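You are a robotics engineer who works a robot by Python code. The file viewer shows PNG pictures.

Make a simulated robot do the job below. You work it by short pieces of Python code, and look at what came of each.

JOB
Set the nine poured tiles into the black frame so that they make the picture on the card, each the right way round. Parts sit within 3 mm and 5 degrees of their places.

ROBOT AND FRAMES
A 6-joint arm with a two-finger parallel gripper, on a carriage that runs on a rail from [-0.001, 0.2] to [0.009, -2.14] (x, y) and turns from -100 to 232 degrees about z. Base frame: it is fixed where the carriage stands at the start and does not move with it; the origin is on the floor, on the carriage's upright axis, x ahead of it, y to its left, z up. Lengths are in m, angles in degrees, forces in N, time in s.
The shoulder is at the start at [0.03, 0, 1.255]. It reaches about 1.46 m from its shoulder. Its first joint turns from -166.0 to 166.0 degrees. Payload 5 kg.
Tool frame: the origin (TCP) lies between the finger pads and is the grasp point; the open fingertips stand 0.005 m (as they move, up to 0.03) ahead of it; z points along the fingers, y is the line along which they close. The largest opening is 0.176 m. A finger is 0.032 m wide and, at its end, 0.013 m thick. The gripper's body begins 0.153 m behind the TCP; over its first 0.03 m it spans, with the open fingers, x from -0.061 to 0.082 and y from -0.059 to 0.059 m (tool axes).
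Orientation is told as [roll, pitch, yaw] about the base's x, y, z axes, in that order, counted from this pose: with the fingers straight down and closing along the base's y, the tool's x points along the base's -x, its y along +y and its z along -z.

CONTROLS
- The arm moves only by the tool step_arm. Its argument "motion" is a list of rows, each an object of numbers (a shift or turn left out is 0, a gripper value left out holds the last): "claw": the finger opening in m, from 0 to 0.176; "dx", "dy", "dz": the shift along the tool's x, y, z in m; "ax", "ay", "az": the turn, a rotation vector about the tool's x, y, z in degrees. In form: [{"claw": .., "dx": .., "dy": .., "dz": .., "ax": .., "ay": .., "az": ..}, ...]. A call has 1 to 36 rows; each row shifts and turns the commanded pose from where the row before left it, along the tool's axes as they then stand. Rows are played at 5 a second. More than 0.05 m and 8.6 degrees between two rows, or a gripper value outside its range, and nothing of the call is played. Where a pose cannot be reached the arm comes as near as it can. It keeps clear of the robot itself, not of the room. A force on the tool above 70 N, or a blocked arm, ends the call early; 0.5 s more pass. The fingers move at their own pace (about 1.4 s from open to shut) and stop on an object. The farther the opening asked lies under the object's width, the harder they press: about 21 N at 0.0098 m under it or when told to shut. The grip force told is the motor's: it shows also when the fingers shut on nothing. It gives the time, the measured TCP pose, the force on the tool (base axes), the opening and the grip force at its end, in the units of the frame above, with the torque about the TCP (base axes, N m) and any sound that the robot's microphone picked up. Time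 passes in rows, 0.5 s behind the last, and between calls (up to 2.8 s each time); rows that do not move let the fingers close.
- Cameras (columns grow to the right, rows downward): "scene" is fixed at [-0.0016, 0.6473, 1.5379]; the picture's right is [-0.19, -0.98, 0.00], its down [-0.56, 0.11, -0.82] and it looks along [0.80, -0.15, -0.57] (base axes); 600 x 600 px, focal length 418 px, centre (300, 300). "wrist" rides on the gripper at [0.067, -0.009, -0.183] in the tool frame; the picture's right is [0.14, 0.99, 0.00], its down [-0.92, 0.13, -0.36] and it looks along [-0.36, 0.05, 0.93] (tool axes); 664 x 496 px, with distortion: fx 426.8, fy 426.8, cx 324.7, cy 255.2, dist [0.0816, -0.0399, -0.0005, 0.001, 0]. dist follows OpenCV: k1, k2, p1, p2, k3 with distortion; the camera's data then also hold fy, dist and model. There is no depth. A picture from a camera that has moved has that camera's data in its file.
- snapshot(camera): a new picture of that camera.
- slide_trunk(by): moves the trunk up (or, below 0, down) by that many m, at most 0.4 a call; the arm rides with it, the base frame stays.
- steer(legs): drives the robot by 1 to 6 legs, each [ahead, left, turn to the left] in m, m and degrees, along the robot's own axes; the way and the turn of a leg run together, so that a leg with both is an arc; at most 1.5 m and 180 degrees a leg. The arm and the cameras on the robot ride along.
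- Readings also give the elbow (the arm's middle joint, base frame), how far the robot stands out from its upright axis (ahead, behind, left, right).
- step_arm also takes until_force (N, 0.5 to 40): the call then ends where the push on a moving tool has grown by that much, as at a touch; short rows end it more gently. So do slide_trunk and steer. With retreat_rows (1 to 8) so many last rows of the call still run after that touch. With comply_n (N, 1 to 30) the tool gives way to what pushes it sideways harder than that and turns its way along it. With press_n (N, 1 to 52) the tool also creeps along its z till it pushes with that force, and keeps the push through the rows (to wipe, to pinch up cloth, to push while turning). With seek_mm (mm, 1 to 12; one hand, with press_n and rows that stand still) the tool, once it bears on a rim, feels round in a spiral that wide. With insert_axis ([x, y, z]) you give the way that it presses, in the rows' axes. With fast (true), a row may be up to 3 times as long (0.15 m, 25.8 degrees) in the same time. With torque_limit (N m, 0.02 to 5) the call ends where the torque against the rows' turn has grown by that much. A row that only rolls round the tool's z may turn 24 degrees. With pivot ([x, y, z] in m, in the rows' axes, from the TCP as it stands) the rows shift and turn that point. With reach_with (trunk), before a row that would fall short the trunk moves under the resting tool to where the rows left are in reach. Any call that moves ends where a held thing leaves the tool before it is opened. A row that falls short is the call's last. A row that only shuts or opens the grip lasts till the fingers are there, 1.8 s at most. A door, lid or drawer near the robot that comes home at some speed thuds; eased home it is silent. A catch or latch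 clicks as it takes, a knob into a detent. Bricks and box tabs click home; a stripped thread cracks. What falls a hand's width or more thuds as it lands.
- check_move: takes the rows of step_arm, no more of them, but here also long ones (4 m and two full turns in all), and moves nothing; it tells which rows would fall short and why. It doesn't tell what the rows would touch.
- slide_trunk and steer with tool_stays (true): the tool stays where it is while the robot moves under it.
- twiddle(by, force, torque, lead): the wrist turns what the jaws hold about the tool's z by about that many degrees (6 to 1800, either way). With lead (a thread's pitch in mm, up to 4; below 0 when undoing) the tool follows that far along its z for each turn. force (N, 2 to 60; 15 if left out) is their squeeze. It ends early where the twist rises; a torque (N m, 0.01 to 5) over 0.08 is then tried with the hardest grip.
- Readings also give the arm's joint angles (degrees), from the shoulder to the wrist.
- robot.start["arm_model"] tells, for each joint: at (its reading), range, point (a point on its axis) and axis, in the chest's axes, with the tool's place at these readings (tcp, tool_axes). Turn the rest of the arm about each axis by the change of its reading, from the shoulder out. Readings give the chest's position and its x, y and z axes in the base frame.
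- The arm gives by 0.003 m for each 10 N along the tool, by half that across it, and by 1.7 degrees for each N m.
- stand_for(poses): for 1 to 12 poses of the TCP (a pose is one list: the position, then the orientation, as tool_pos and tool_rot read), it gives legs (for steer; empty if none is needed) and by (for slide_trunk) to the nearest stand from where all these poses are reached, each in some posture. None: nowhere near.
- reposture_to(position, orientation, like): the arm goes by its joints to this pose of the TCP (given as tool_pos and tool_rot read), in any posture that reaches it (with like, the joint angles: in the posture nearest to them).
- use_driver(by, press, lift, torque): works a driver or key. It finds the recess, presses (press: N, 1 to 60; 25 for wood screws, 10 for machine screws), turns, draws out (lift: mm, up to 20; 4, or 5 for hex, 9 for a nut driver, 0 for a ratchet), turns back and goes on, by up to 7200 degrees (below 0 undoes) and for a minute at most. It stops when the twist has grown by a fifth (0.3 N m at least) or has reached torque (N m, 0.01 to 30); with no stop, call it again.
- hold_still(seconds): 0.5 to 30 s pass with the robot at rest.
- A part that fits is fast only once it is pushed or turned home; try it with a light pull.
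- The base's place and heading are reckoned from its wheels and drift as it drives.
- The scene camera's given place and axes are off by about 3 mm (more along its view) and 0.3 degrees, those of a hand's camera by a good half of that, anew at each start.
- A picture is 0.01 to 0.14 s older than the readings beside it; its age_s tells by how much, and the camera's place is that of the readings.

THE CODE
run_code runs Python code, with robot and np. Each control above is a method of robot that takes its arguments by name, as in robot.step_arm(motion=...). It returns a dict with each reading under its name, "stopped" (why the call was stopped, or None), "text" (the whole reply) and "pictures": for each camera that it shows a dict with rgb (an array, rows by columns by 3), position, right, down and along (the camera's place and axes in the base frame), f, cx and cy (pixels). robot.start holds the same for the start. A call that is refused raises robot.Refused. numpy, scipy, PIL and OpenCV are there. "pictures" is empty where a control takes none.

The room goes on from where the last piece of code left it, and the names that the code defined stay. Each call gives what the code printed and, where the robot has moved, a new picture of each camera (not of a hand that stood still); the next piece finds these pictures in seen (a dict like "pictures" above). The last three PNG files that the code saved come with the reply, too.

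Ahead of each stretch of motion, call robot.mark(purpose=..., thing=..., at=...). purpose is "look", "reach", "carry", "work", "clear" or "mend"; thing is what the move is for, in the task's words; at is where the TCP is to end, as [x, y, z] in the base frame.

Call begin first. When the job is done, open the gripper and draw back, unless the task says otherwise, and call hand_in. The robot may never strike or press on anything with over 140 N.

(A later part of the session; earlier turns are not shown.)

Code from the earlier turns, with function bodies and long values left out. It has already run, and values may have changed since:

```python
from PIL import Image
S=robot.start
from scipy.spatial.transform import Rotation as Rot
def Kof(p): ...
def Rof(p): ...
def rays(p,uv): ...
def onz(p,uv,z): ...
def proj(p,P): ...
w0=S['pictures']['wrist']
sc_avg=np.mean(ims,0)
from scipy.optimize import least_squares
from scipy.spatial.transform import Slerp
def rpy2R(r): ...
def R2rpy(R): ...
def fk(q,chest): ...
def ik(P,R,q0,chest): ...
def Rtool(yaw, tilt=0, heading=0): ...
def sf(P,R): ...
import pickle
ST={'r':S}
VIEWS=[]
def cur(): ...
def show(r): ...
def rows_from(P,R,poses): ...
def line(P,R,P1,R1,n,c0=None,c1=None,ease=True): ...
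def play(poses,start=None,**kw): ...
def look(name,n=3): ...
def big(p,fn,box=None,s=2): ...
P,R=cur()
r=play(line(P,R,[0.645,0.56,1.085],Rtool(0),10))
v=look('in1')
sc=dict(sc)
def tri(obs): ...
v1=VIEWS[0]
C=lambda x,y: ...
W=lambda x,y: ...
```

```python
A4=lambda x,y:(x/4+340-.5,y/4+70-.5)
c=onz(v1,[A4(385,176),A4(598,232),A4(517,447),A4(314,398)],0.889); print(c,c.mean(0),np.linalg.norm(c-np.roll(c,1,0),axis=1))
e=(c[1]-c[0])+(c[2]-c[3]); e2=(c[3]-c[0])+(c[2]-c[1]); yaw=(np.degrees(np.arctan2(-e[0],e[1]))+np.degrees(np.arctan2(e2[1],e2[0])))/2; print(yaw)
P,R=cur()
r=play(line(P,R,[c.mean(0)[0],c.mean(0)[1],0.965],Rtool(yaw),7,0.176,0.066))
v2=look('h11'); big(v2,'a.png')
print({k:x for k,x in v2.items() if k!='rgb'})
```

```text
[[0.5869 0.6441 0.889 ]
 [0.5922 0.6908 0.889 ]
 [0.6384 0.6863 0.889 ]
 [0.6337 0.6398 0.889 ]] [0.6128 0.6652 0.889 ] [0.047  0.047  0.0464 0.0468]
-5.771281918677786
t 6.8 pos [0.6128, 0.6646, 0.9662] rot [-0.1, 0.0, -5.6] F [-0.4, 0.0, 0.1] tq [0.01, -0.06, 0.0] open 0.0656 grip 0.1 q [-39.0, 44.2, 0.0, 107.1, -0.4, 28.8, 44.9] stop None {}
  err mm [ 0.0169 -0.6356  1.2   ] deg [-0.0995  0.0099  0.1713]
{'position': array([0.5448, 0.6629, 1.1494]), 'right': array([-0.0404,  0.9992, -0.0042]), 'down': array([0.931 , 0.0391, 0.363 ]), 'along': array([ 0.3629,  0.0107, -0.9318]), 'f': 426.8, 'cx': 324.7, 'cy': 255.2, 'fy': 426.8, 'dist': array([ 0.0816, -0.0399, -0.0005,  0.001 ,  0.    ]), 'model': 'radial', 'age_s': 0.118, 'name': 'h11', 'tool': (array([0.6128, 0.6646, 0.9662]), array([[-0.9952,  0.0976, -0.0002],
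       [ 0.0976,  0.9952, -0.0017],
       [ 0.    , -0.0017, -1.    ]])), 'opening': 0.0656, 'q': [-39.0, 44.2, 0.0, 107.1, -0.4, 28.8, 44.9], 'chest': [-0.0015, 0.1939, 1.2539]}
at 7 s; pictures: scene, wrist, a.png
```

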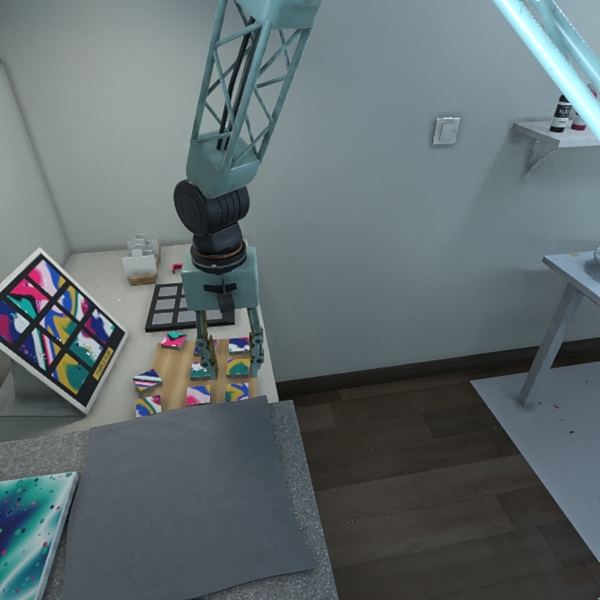

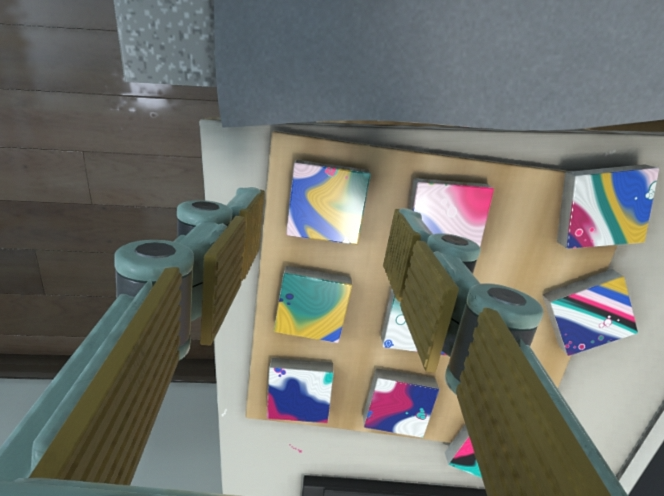

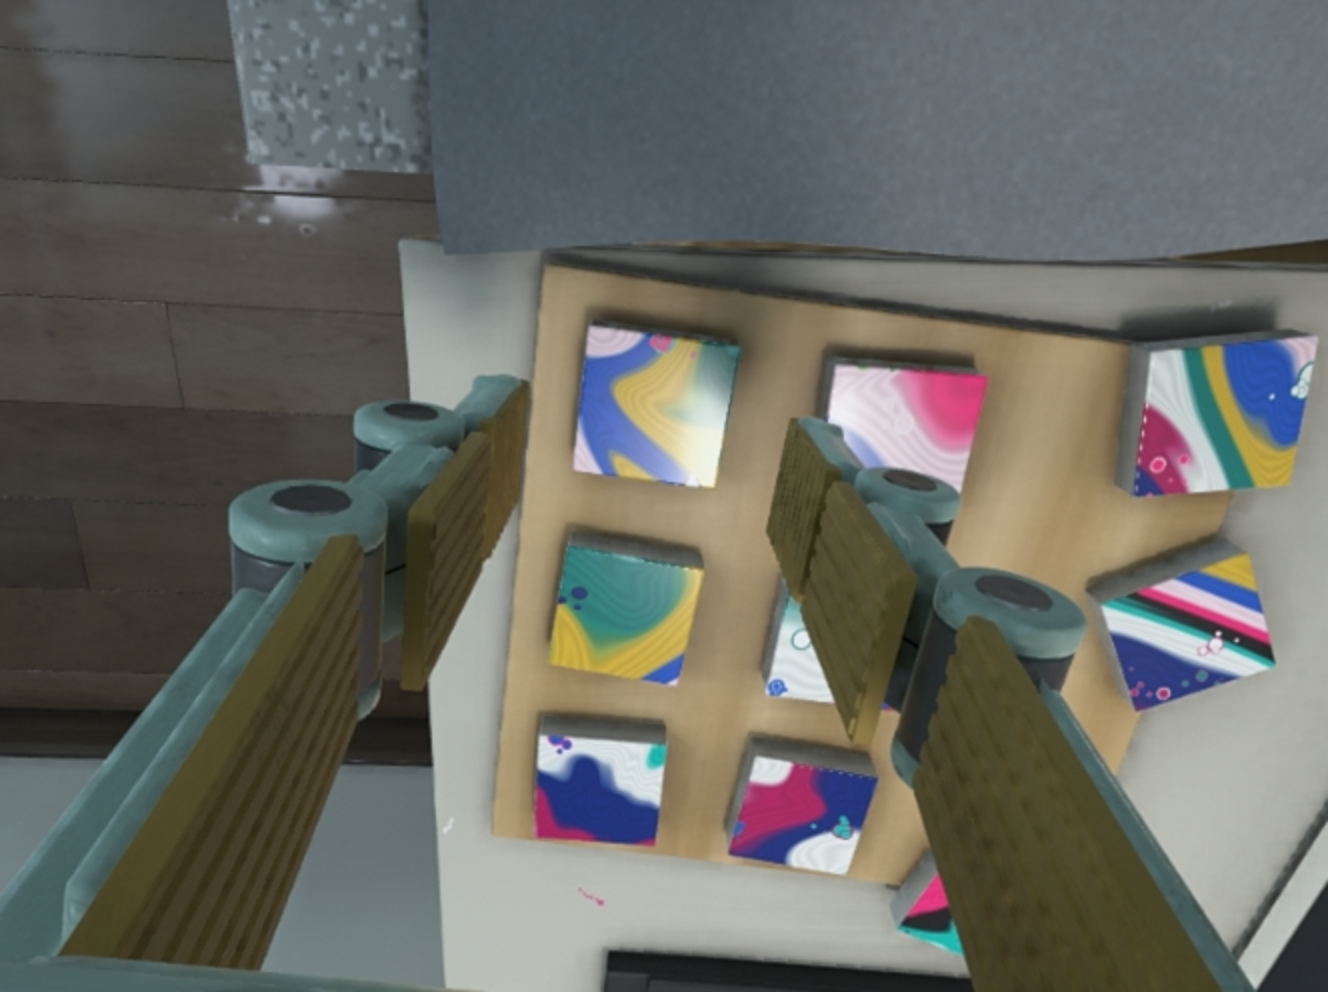

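```python
from PIL import ImageDraw
def zoom(p,box,s,pts=None,lines=None,gamma=1.0,grid=True):
    a=p['rgb']
    if gamma!=1: a=(255*(a/255.)**gamma).astype(np.uint8)
    im=Image.fromarray(a).crop(box); im=im.resize((im.width*s,im.height*s),Image.BICUBIC); d=ImageDraw.Draw(im)
    T=lambda u:((u[0]+.5-box[0])*s,(u[1]+.5-box[1])*s)
    if grid:
        for x in range((box[0]//10+1)*10,box[2],10): X=T((x,0))[0]; d.line([(X,0),(X,6)],fill='red'); d.text((X+2,6),str(x),fill='red')
        for y in range((box[1]//10+1)*10,box[3],10): Y=T((0,y))[1]; d.line([(0,Y),(6,Y)],fill='red'); d.text((8,Y-4),str(y),fill='red')
    for u in (pts if pts is not None else []): X,Y=T(u); d.ellipse([X-1.5,Y-1.5,X+1.5,Y+1.5],fill='red')
    for L in (lines or []): d.line([T(u) for u in L],fill=(0,255,0))
    return im
def sheet(ims,fn,ncol):
    w=max(i.width for i in ims); h=max(i.height for i in ims); n=len(ims)
    o=Image.new('RGB',(w*ncol,h*((n+ncol-1)//ncol)))
    for k,i in enumerate(ims): o.paste(i,(w*(k%ncol),h*(k//ncol)))
    o.save(fn)
zoom(v2,(220,140,430,320),7,gamma=0.7).save('a.png')
sheet([zoom(v1,(50,170,150,300),7,gamma=.7),zoom(v1,(490,225,590,355),7,gamma=.7)],'b.png',2)
zoom(v2,(530,140,664,370),6,gamma=0.8).save('c.png')
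for v in [dict(w0,tool=(np.array(S['tool_pos']),rpy2R(S['tool_rot'])))]+VIEWS:
    P,R=v['tool']; print(R.T@(v['position']-P),Rot.from_matrix(R.T@Rof(v)).as_rotvec(degrees=True))
```

```text
[ 0.0668 -0.0099 -0.1857] [-17.4006 -15.1802  81.1329]
[ 0.0673 -0.0089 -0.1838] [-17.467  -15.2244  81.0582]
[ 0.0675 -0.0086 -0.1832] [-17.4079 -15.3591  81.044 ]
at 7 s; pictures: a.png, b.png, c.png
```

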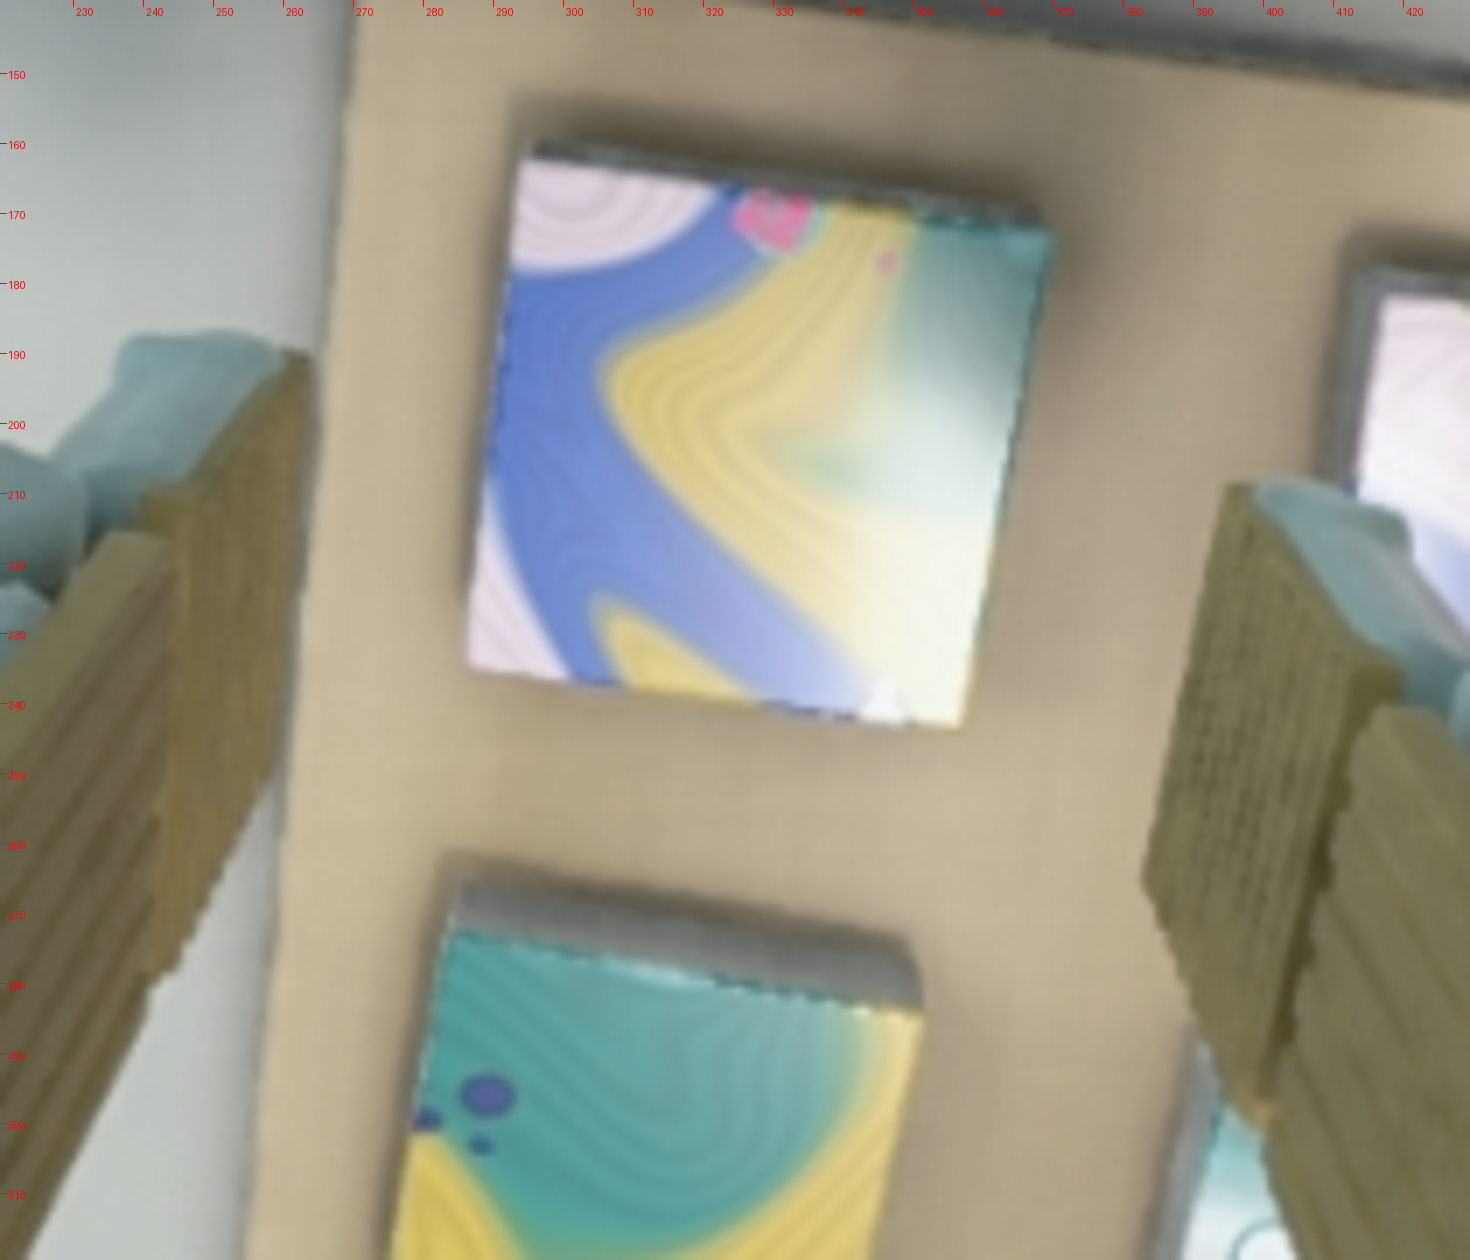

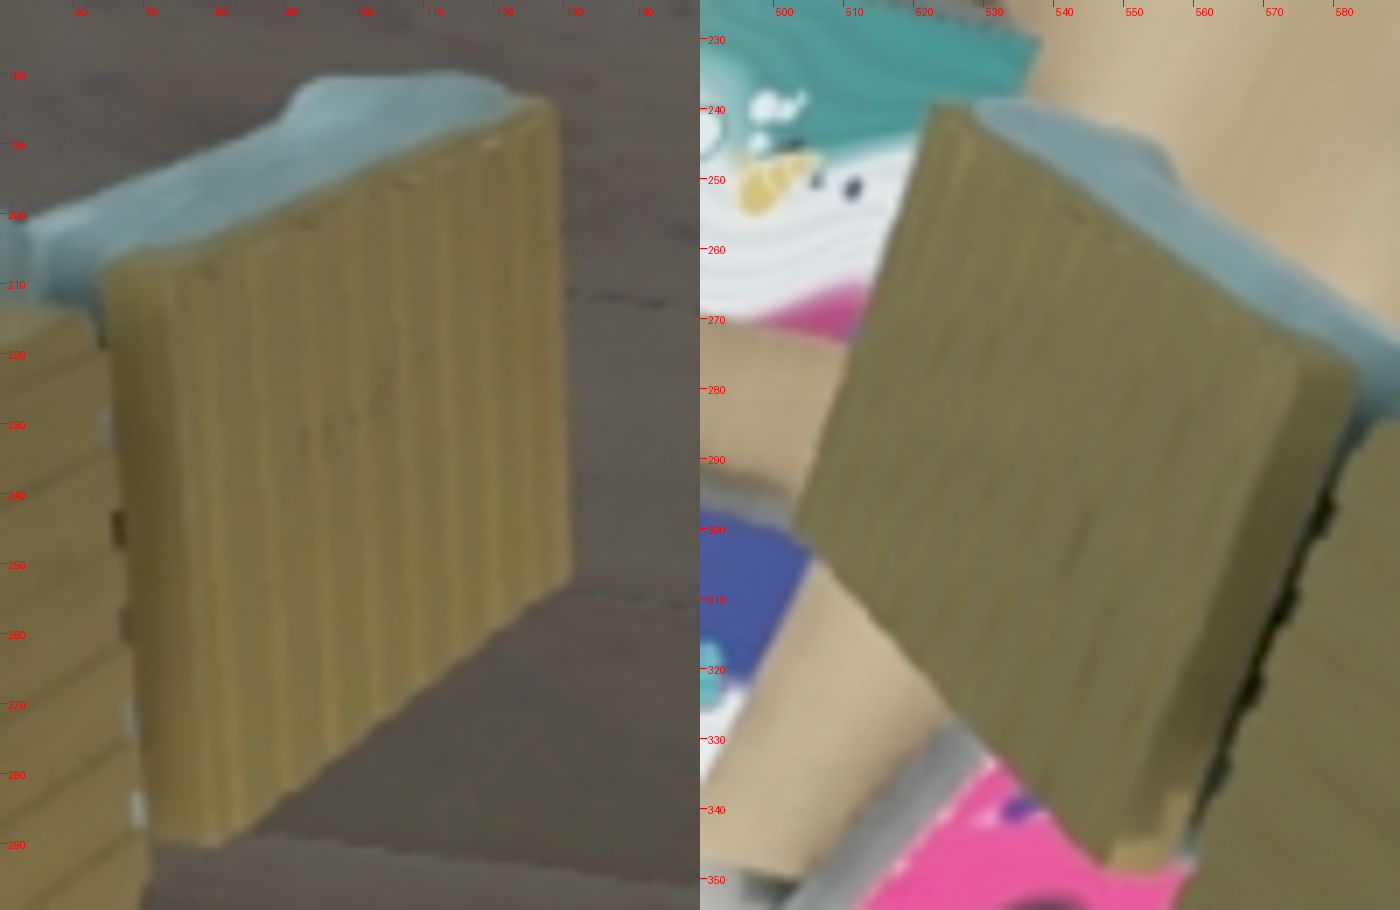

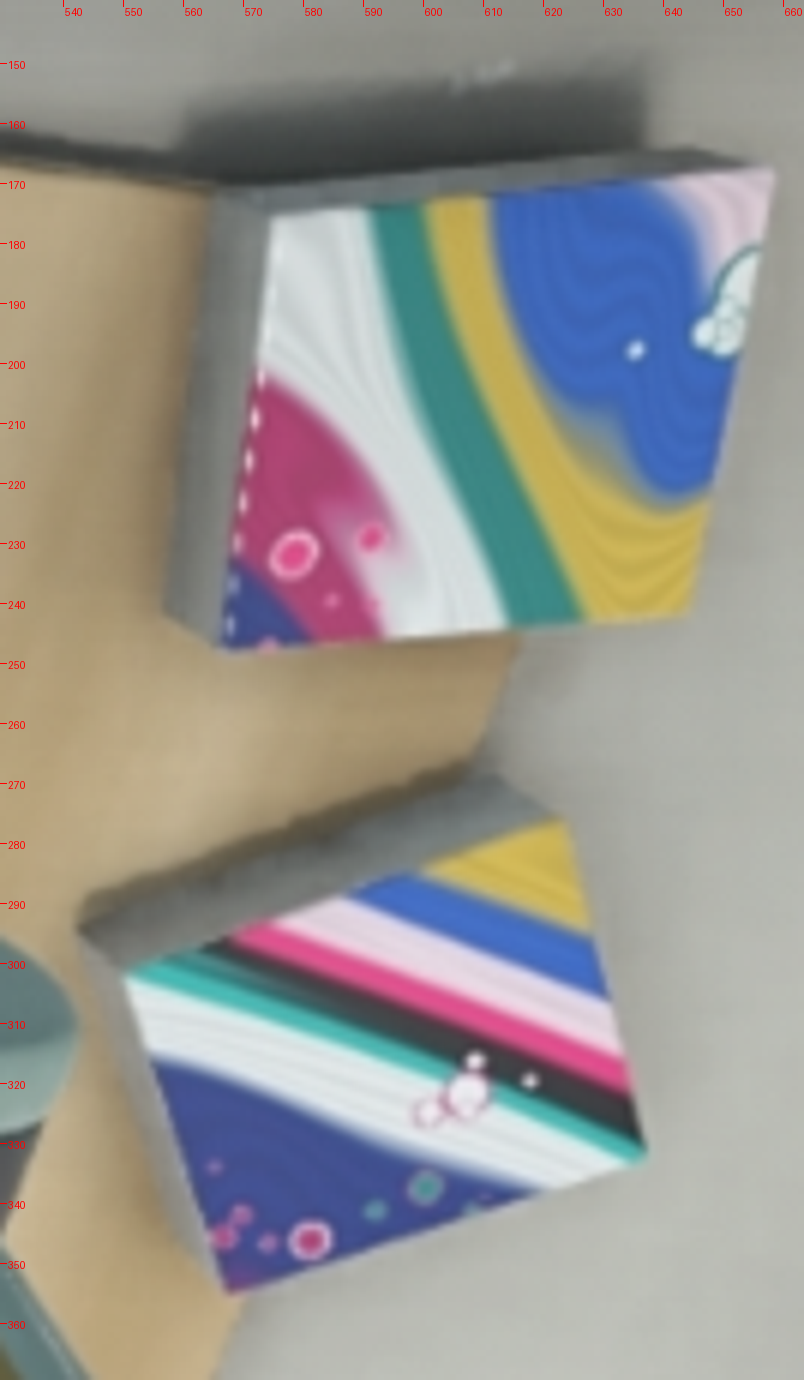

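```python
Z=lambda box,s:(lambda x,y:(x/s+box[0]-.5,y/s+box[1]-.5))
MP=np.array([0.0672,-0.0090,-0.1835]); MR=Rot.from_rotvec([-17.425,-15.25,81.08],degrees=True).as_matrix()
def camat(p,P,R):
    q=dict(p); q['position']=P; q['right'],q['down'],q['along']=R[:,0],R[:,1],R[:,2]; return q
ct=camat(v2,MP,MR)
def ony(p,uv,y):
    d=rays(p,uv); o=p['position']; return o+d*((y-o[1])/d[:,1])[:,None]
def pair(uL,uR,w):
    # same x,z; y differs by w
    def f(x): return np.r_[proj(ct,[x[0],x[1]-w/2,x[2]])[0]-uL,proj(ct,[x[0],x[1]+w/2,x[2]])[0]-uR]
    s=least_squares(f,[0,0,0.]); return s.x*1000,s.fun
a=Z((220,140),7); bl=Z((50,170),7); br=Z((490-100,225),7)
print('66',pair(a(310,352),a(1226,484),0.0656))
print('66 R far',ony(ct,[a(1141,882)],0.0328)*1000,'L far',ony(ct,[a(280,762)],-0.0328)*1000)
print('66 back',pair(a(185,495),a(1358,660),0.0656),pair(a(172,975),a(1232,1110),0.0656))
print('176',pair(bl(556,100),br(931,101),0.1761),pair(bl(575,578),br(791,530),0.1761))
print('176 back',pair(bl(175,262),br(1300,350),0.1761),pair(bl(222,845),br(1103,866),0.1761))
cz=Z((530,140),6)
for n,p,q in [('11a',A4(385,176),a(523,158)),('11b',A4(598,232),a(1057,232)),('11c',A4(517,447),a(964,728)),('11d',A4(314,398),a(467,665)),('20a',A4(283,518),a(450,930)),('20b',A4(472,574),a(924,1014)),('02a',A4(728,269),a(1382,296)),('02b',A4(944,309),W(988,376)),('12ring',A4(1163,465),cz(294,554)),('10a',A4(1047,673),cz(121,974)),('10b',A4(1271,617),cz(566,818)),('10c',A4(1281,792),cz(650,1162)),('10 dot',A4(1232,747),cz(530,1080)),('22',A4(314,1012),W(656,845)),('00',A4(593,1085),W(848,874)),('board',A4(47,986),W(494,834)),('board',A4(320,85),W(546,264)),('spot',A4(180,1123),W(601,902)),('tablecorner',A4(97,35),W(398,240)),('frame',A4(180,1207),W(609,951)),('paper',A4(271,42),W(443,253)),('counter',W(691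,90),W(247,161))]:
    print(n,tri([(v1,p),(v2,q)]))
# thickness
def thick(p,top,bot,z):
    X=onz(p,[top],z)[0]
    s=least_squares(lambda t:proj(p,X-[0,0,t[0]])[0]-bot,[0.01]); return s.x,s.fun
print(thick(v2,cz(121,974),cz(76,928),.889),thick(v2,cz(566,818),cz(495,772),.889),thick(v2,cz(219,654),cz(162,612),.889),thick(v2,cz(776,169),cz(692,146),.889),thick(v2,a(924,1014),a(915,960),.889))
```

```text
66 (array([16.9054,  0.2782, 24.4365]), array([-0.0713,  0.5109,  0.0689, -0.5191]))
66 R far [[-14.3417  32.8     24.1157]] L far [[-16.2076 -32.8     30.6566]]
66 back (array([ 19.7895,  -0.3146, -24.2656]), array([-0.0808,  0.5934,  0.0791, -0.605 ])) (array([-12.2215,   0.0048, -17.4251]), array([-0.0137,  0.1105,  0.0144, -0.1123]))
176 (array([16.2485,  0.2658,  2.4335]), array([-0.1458,  1.0352,  0.139 , -1.0841])) (array([-15.4838,   0.4892,   2.6447]), array([-0.0591,  0.473 ,  0.0639, -0.4931]))
176 back (array([ 17.3043,   0.2231, -40.1005]), array([-0.1189,  0.8875,  0.1206, -0.9385])) (array([-14.1148,   0.3792, -40.0281]), array([-0.0537,  0.4694,  0.0644, -0.4932]))
11a (array([0.5872, 0.6449, 0.8862]), [array([0.1, 0.3]), array([-0.1, -0.4])])
11b (array([0.5921, 0.6919, 0.8858]), [array([-0.1, -0.2]), array([0.1, 0.3])])
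11c (array([0.6385, 0.6871, 0.8862]), [array([-0.2, -0.4]), array([0.3, 0.5])])
11d (array([0.634 , 0.6404, 0.8861]), [array([-0. , -0.1]), array([0. , 0.1])])
20a (array([0.6611, 0.6392, 0.8864]), [array([-0.2, -0.4]), array([0.3, 0.5])])
20b (array([0.6687, 0.6853, 0.8847]), [array([-0.2, -0.3]), array([0.2, 0.3])])
02a (array([0.5961, 0.7204, 0.8876]), [array([0., 0.]), array([-0., -0.])])
02b (array([0.5983, 0.7674, 0.8875]), [array([-0.2, -0.3]), array([0.3, 0.4])])
12ring (array([0.6245, 0.8246, 0.8881]), [array([-0.5, -0.3]), array([0.7, 0.4])])
10a (array([0.6736, 0.8177, 0.8889]), [array([-0.3, -0.2]), array([0.5, 0.3])])
10b (array([0.6553, 0.8646, 0.8833]), [array([-1.1, -0.5]), array([1.6, 0.7])])
10c (array([0.6953, 0.8821, 0.8872]), [array([-0.3, -0.1]), array([0.5, 0.2])])
10 dot (array([0.6862, 0.8673, 0.886 ]), [array([-0.6, -0.3]), array([0.8, 0.4])])
22 (array([0.7866, 0.674 , 0.8852]), [array([-0.3, -0.4]), array([0.5, 0.6])])
00 (array([0.7986, 0.7501, 0.883 ]), [array([-0.3, -0.3]), array([0.4, 0.4])])
board (array([0.7978, 0.6081, 0.8692]), [array([-0.1, -0.1]), array([0.1, 0.1])])
board (array([0.5714, 0.6302, 0.8721]), [array([0. , 0.3]), array([-0.1, -0.3])])
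spot (array([0.8389, 0.6524, 0.8622]), [array([-0.2, -0.3]), array([0.3, 0.4])])
tablecorner (array([0.5675, 0.582 , 0.8614]), [array([0. , 0.1]), array([-0. , -0.1])])
frame (array([0.8648, 0.6568, 0.8638]), [array([-0.4, -0.5]), array([0.5, 0.7])])
paper (array([0.5658, 0.6097, 0.9197]), [array([-0. , -0.4]), array([0.2, 0.6])])
counter (array([0.5476, 0.56  , 0.9117]), [array([-0. , -1.4]), array([0.7, 1.9])])
(array([0.0109]), array([-0.3014,  0.3199])) (array([0.0123]), array([-0.1391,  0.2237])) (array([0.0123]), array([-0.3419,  0.5189])) (array([0.0119]), array([-0.1154,  0.488 ])) (array([0.0127]), array([ 0.2947, -0.0376]))
at 7 s; pictures: none, as the robot has not moved
```

```python
def toolof(v):
    Rc=Rof(v)@MR.T; R=Rot.from_matrix([Rc,v['tool'][1]]).mean().as_matrix()
    return v['position']-Rc@MP,R
P,R=toolof(v2); print(P,R2rpy(R))
G=np.array([0.613,0.6658,0.9062]); RG=Rtool(-5.8)
r=play(line(P,R,G,RG,5)+[(G,RG,0.041)],start=(P,R))
v3=look('g11'); big(v3,'a.png')
print(toolof(v3)[0],R2rpy(toolof(v3)[1])); print(r['text'])
zoom(v3,(230,160,420,320),7,gamma=0.7).save('b.png')
```

```text
[0.6127 0.6647 0.966 ] [-0.1405 -0.0336 -5.5927]
t 8.8 pos [0.6123, 0.6672, 0.9076] rot [0.4, 0.1, -6.0] F [-0.6, -0.6, -0.3] tq [-0.03, 0.02, -0.04] open 0.0479 grip 13.7 q [-38.9, 48.6, 0.0, 107.4, 0.8, 23.8, 44.2] stop None {}
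  err mm [-0.7  1.4  1.4] deg [ 0.4082  0.0584 -0.2003]
[0.6123 0.667  0.9064] [ 0.391   0.1163 -6.0436]
clock: 8.8
tool_pos: [0.6123, 0.6672, 0.9076]
tool_rot: [0.4, 0.1, -6.0]
ft_force: [-0.6, -0.6, -0.3]
torque: [-0.03, 0.02, -0.04]
opening: 0.0479
finger_force: 13.7
joint angles: [-38.9, 48.6, 0.0, 107.4, 0.8, 23.8, 44.2]
elbow: [0.429, 0.5188, 1.6493]
joints allow a turn about the tool's z of: [120.0, -210.0]
trunk travel left (down, up): [-0.222, 0.128]
robot x, y, heading: [0.0001, 0.1937, 0.1]
stands out: [0.685, 0.247, 0.54, 2.565]
chest position: [-0.0007, 0.1946, 1.2557]
chest axes: [[1.0, 0.0002, 0.0], [-0.0002, 1.0, 0.0], [0.0, 0.0, 1.0]]
at 9 s; pictures: scene, wrist, a.png, b.png
```

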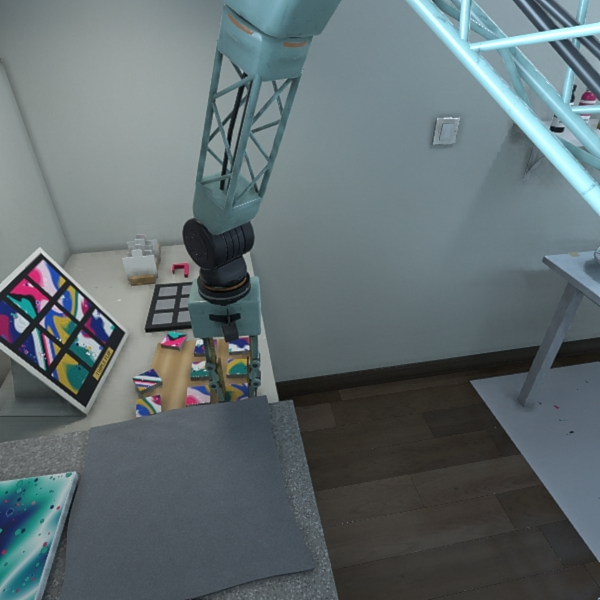

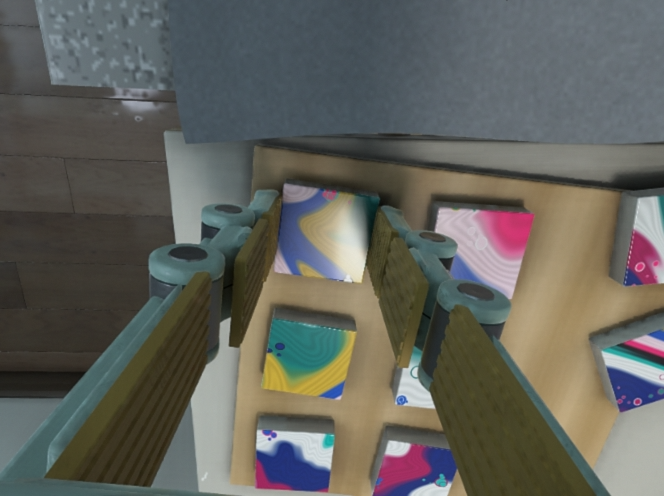

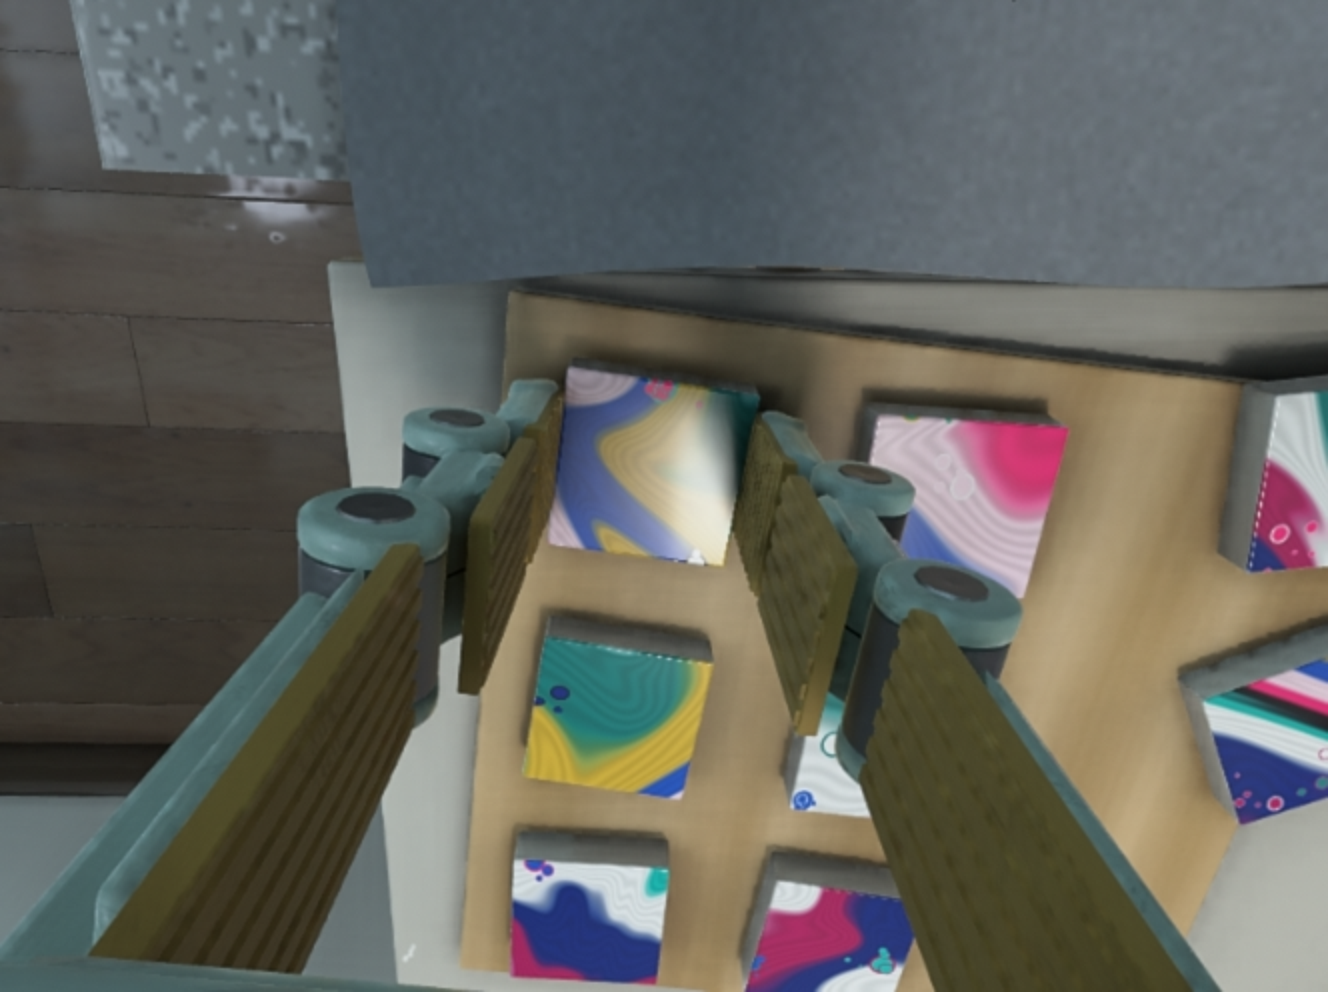

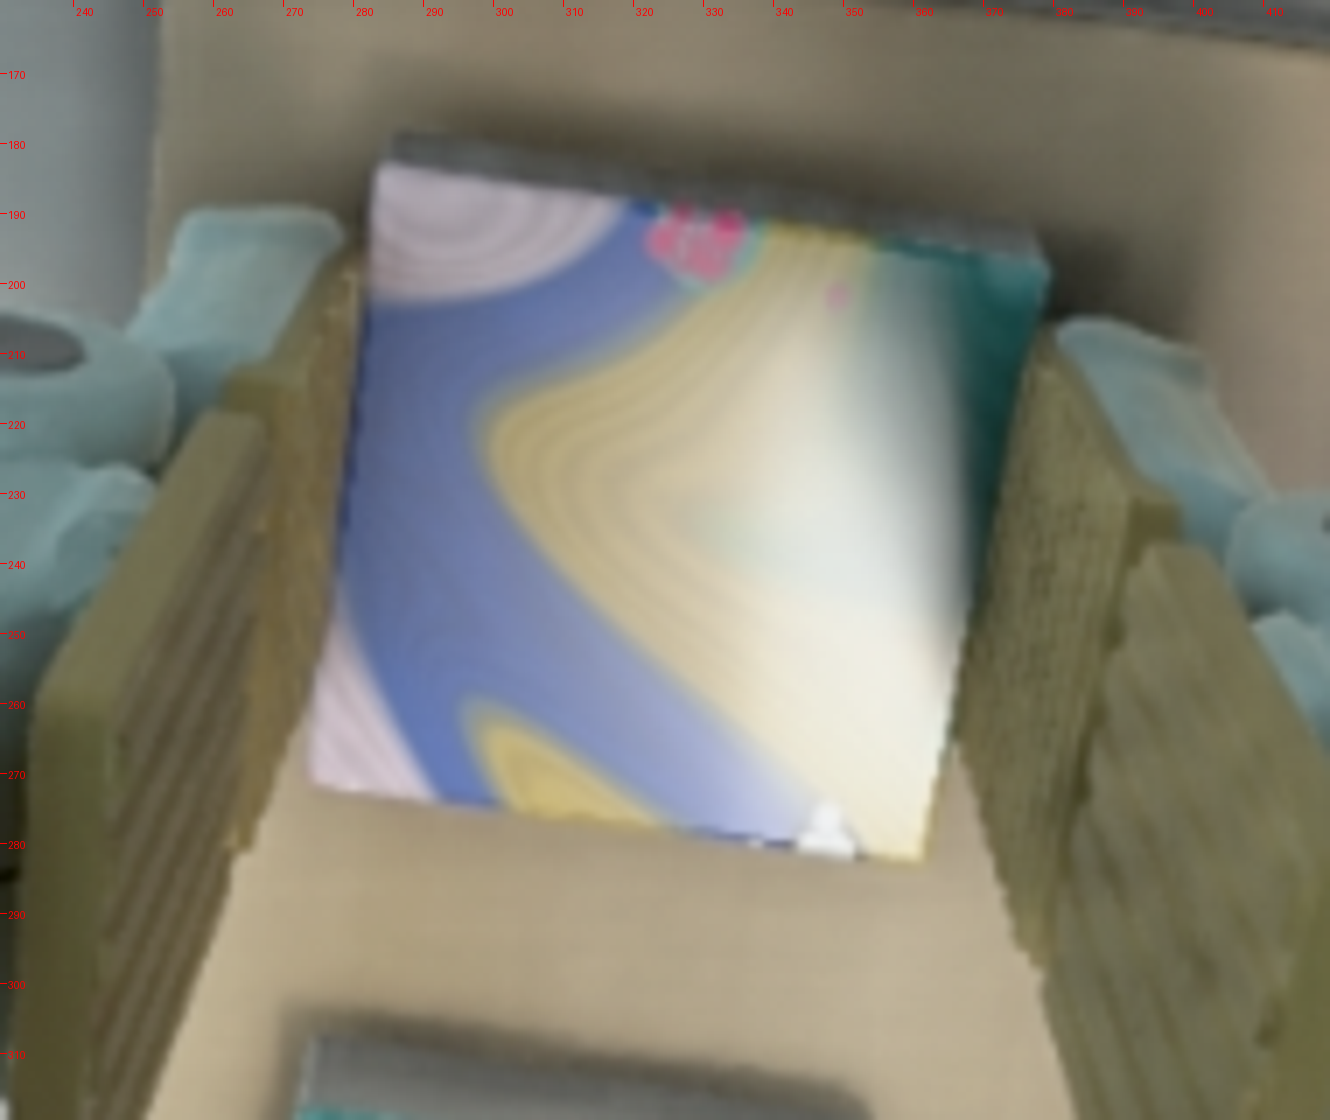

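```python
b=Z((230,160),7)
c3=[b(379,161),b(1051,265),b(922,862),b(307,783)]
c2=[a(523,158),a(1057,232),a(964,728),a(467,665)]
c1=[A4(385,176),A4(598,232),A4(517,447),A4(314,398)]
def sq(w): return np.array([[-1,-1,0],[-1,1,0],[1,1,0],[1,-1,0]])*w/2
def Rz(d): return Rot.from_euler('z',d,degrees=True).as_matrix()
def fitsq(p,uv,w,x0=None):
    X=onz(p,uv,.886).mean(0)
    s=least_squares(lambda x:(proj(p,x[:3]+sq(w)@Rz(x[3]).T)-uv).ravel(),list(X)+[0]); return s.x,np.round(s.fun,1)
for w in (.047,.0475,.048):
    for v,c in ((v1,c1),(v2,c2),(v3,c3)): print(w,fitsq(v,np.array(c),w))
print(ony(ct,[b(1035,325),b(953,728),b(1051,265),b(922,862)],0.0243)*1000)
print('back',pair(b(276,380),b(1128,497),0.0479),pair(b(246,852),b(1030,965),0.0479))
print('tile',pair(c3[0],c3[1],0.0479),pair(c3[3],c3[2],0.0479))
print('shell',pair(b(343,232),b(1057,335),0.0479+.005), pair(a(283,352),a(1253,492),0.0656+.005), pair(bl(515,97),br(972,108),0.1761+.005))
sheet([zoom(v3,(245,175,305,290),12,gamma=.6),zoom(v3,(345,180,405,295),12,gamma=.6)],'a.png',2)
```

```text
0.047 (array([ 0.6129,  0.6658,  0.8872, -5.8016]), array([ 0.2,  0.4,  0.2, -0.4, -0.2, -0. , -0.2,  0. ]))
0.047 (array([ 0.6132,  0.666 ,  0.8849, -5.6074]), array([ 0.1, -0.1, -0.3, -0. ,  0.2,  0.3,  0.1, -0.1]))
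0.047 (array([ 0.6135,  0.6672,  0.8843, -6.9778]), array([ 0.2,  0.1, -0.4, -0.3,  0.3,  0.6, -0.1, -0.4]))
0.0475 (array([ 0.6133,  0.667 ,  0.8831, -5.8016]), array([ 0.2,  0.4,  0.2, -0.4, -0.2, -0. , -0.2,  0. ]))
0.0475 (array([ 0.6139,  0.666 ,  0.8821, -5.6074]), array([ 0.1, -0.1, -0.3, -0. ,  0.2,  0.3,  0.1, -0.1]))
0.0475 (array([ 0.6143,  0.6672,  0.8821, -6.9778]), array([ 0.2,  0.1, -0.4, -0.3,  0.3,  0.6, -0.1, -0.4]))
0.048 (array([ 0.6137,  0.6682,  0.8791, -5.8016]), array([ 0.2,  0.4,  0.2, -0.4, -0.2, -0. , -0.2,  0. ]))
0.048 (array([ 0.6146,  0.6661,  0.8793, -5.6074]), array([ 0.1, -0.1, -0.3, -0. ,  0.2,  0.3,  0.1, -0.1]))
0.048 (array([ 0.615 ,  0.6673,  0.8799, -6.9778]), array([ 0.2,  0.1, -0.4, -0.3,  0.3,  0.6, -0.1, -0.4]))
[[ 16.8637  24.3     24.3703]
 [-15.5712  24.3     26.9863]
 [ 21.7241  24.3     22.4108]
 [-28.2571  24.3     29.8857]]
back (array([ 19.5559,  -0.3831, -23.5935]), array([-0.0318,  0.2346,  0.0313, -0.2379])) (array([-11.2493,   0.1454, -20.2117]), array([-0.1248,  1.0043,  0.1295, -1.0165]))
tile (array([21.6319,  0.7025, 24.7364]), array([-0.1157,  0.8263,  0.1122, -0.836 ])) (array([-27.1107,  -0.0389,  27.4058]), array([-0.0077,  0.0612,  0.0079, -0.0618]))
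shell (array([14.8793,  0.6898, 31.3081]), array([-0.0571,  0.4115,  0.0555, -0.4166])) (array([15.8066,  0.4974, 27.7528]), array([-0.0783,  0.5608,  0.0755, -0.5702])) (array([16.1439,  0.3904,  2.2822]), array([-0.1368,  0.9711,  0.1305, -1.0183]))
at 9 s; pictures: a.png
```

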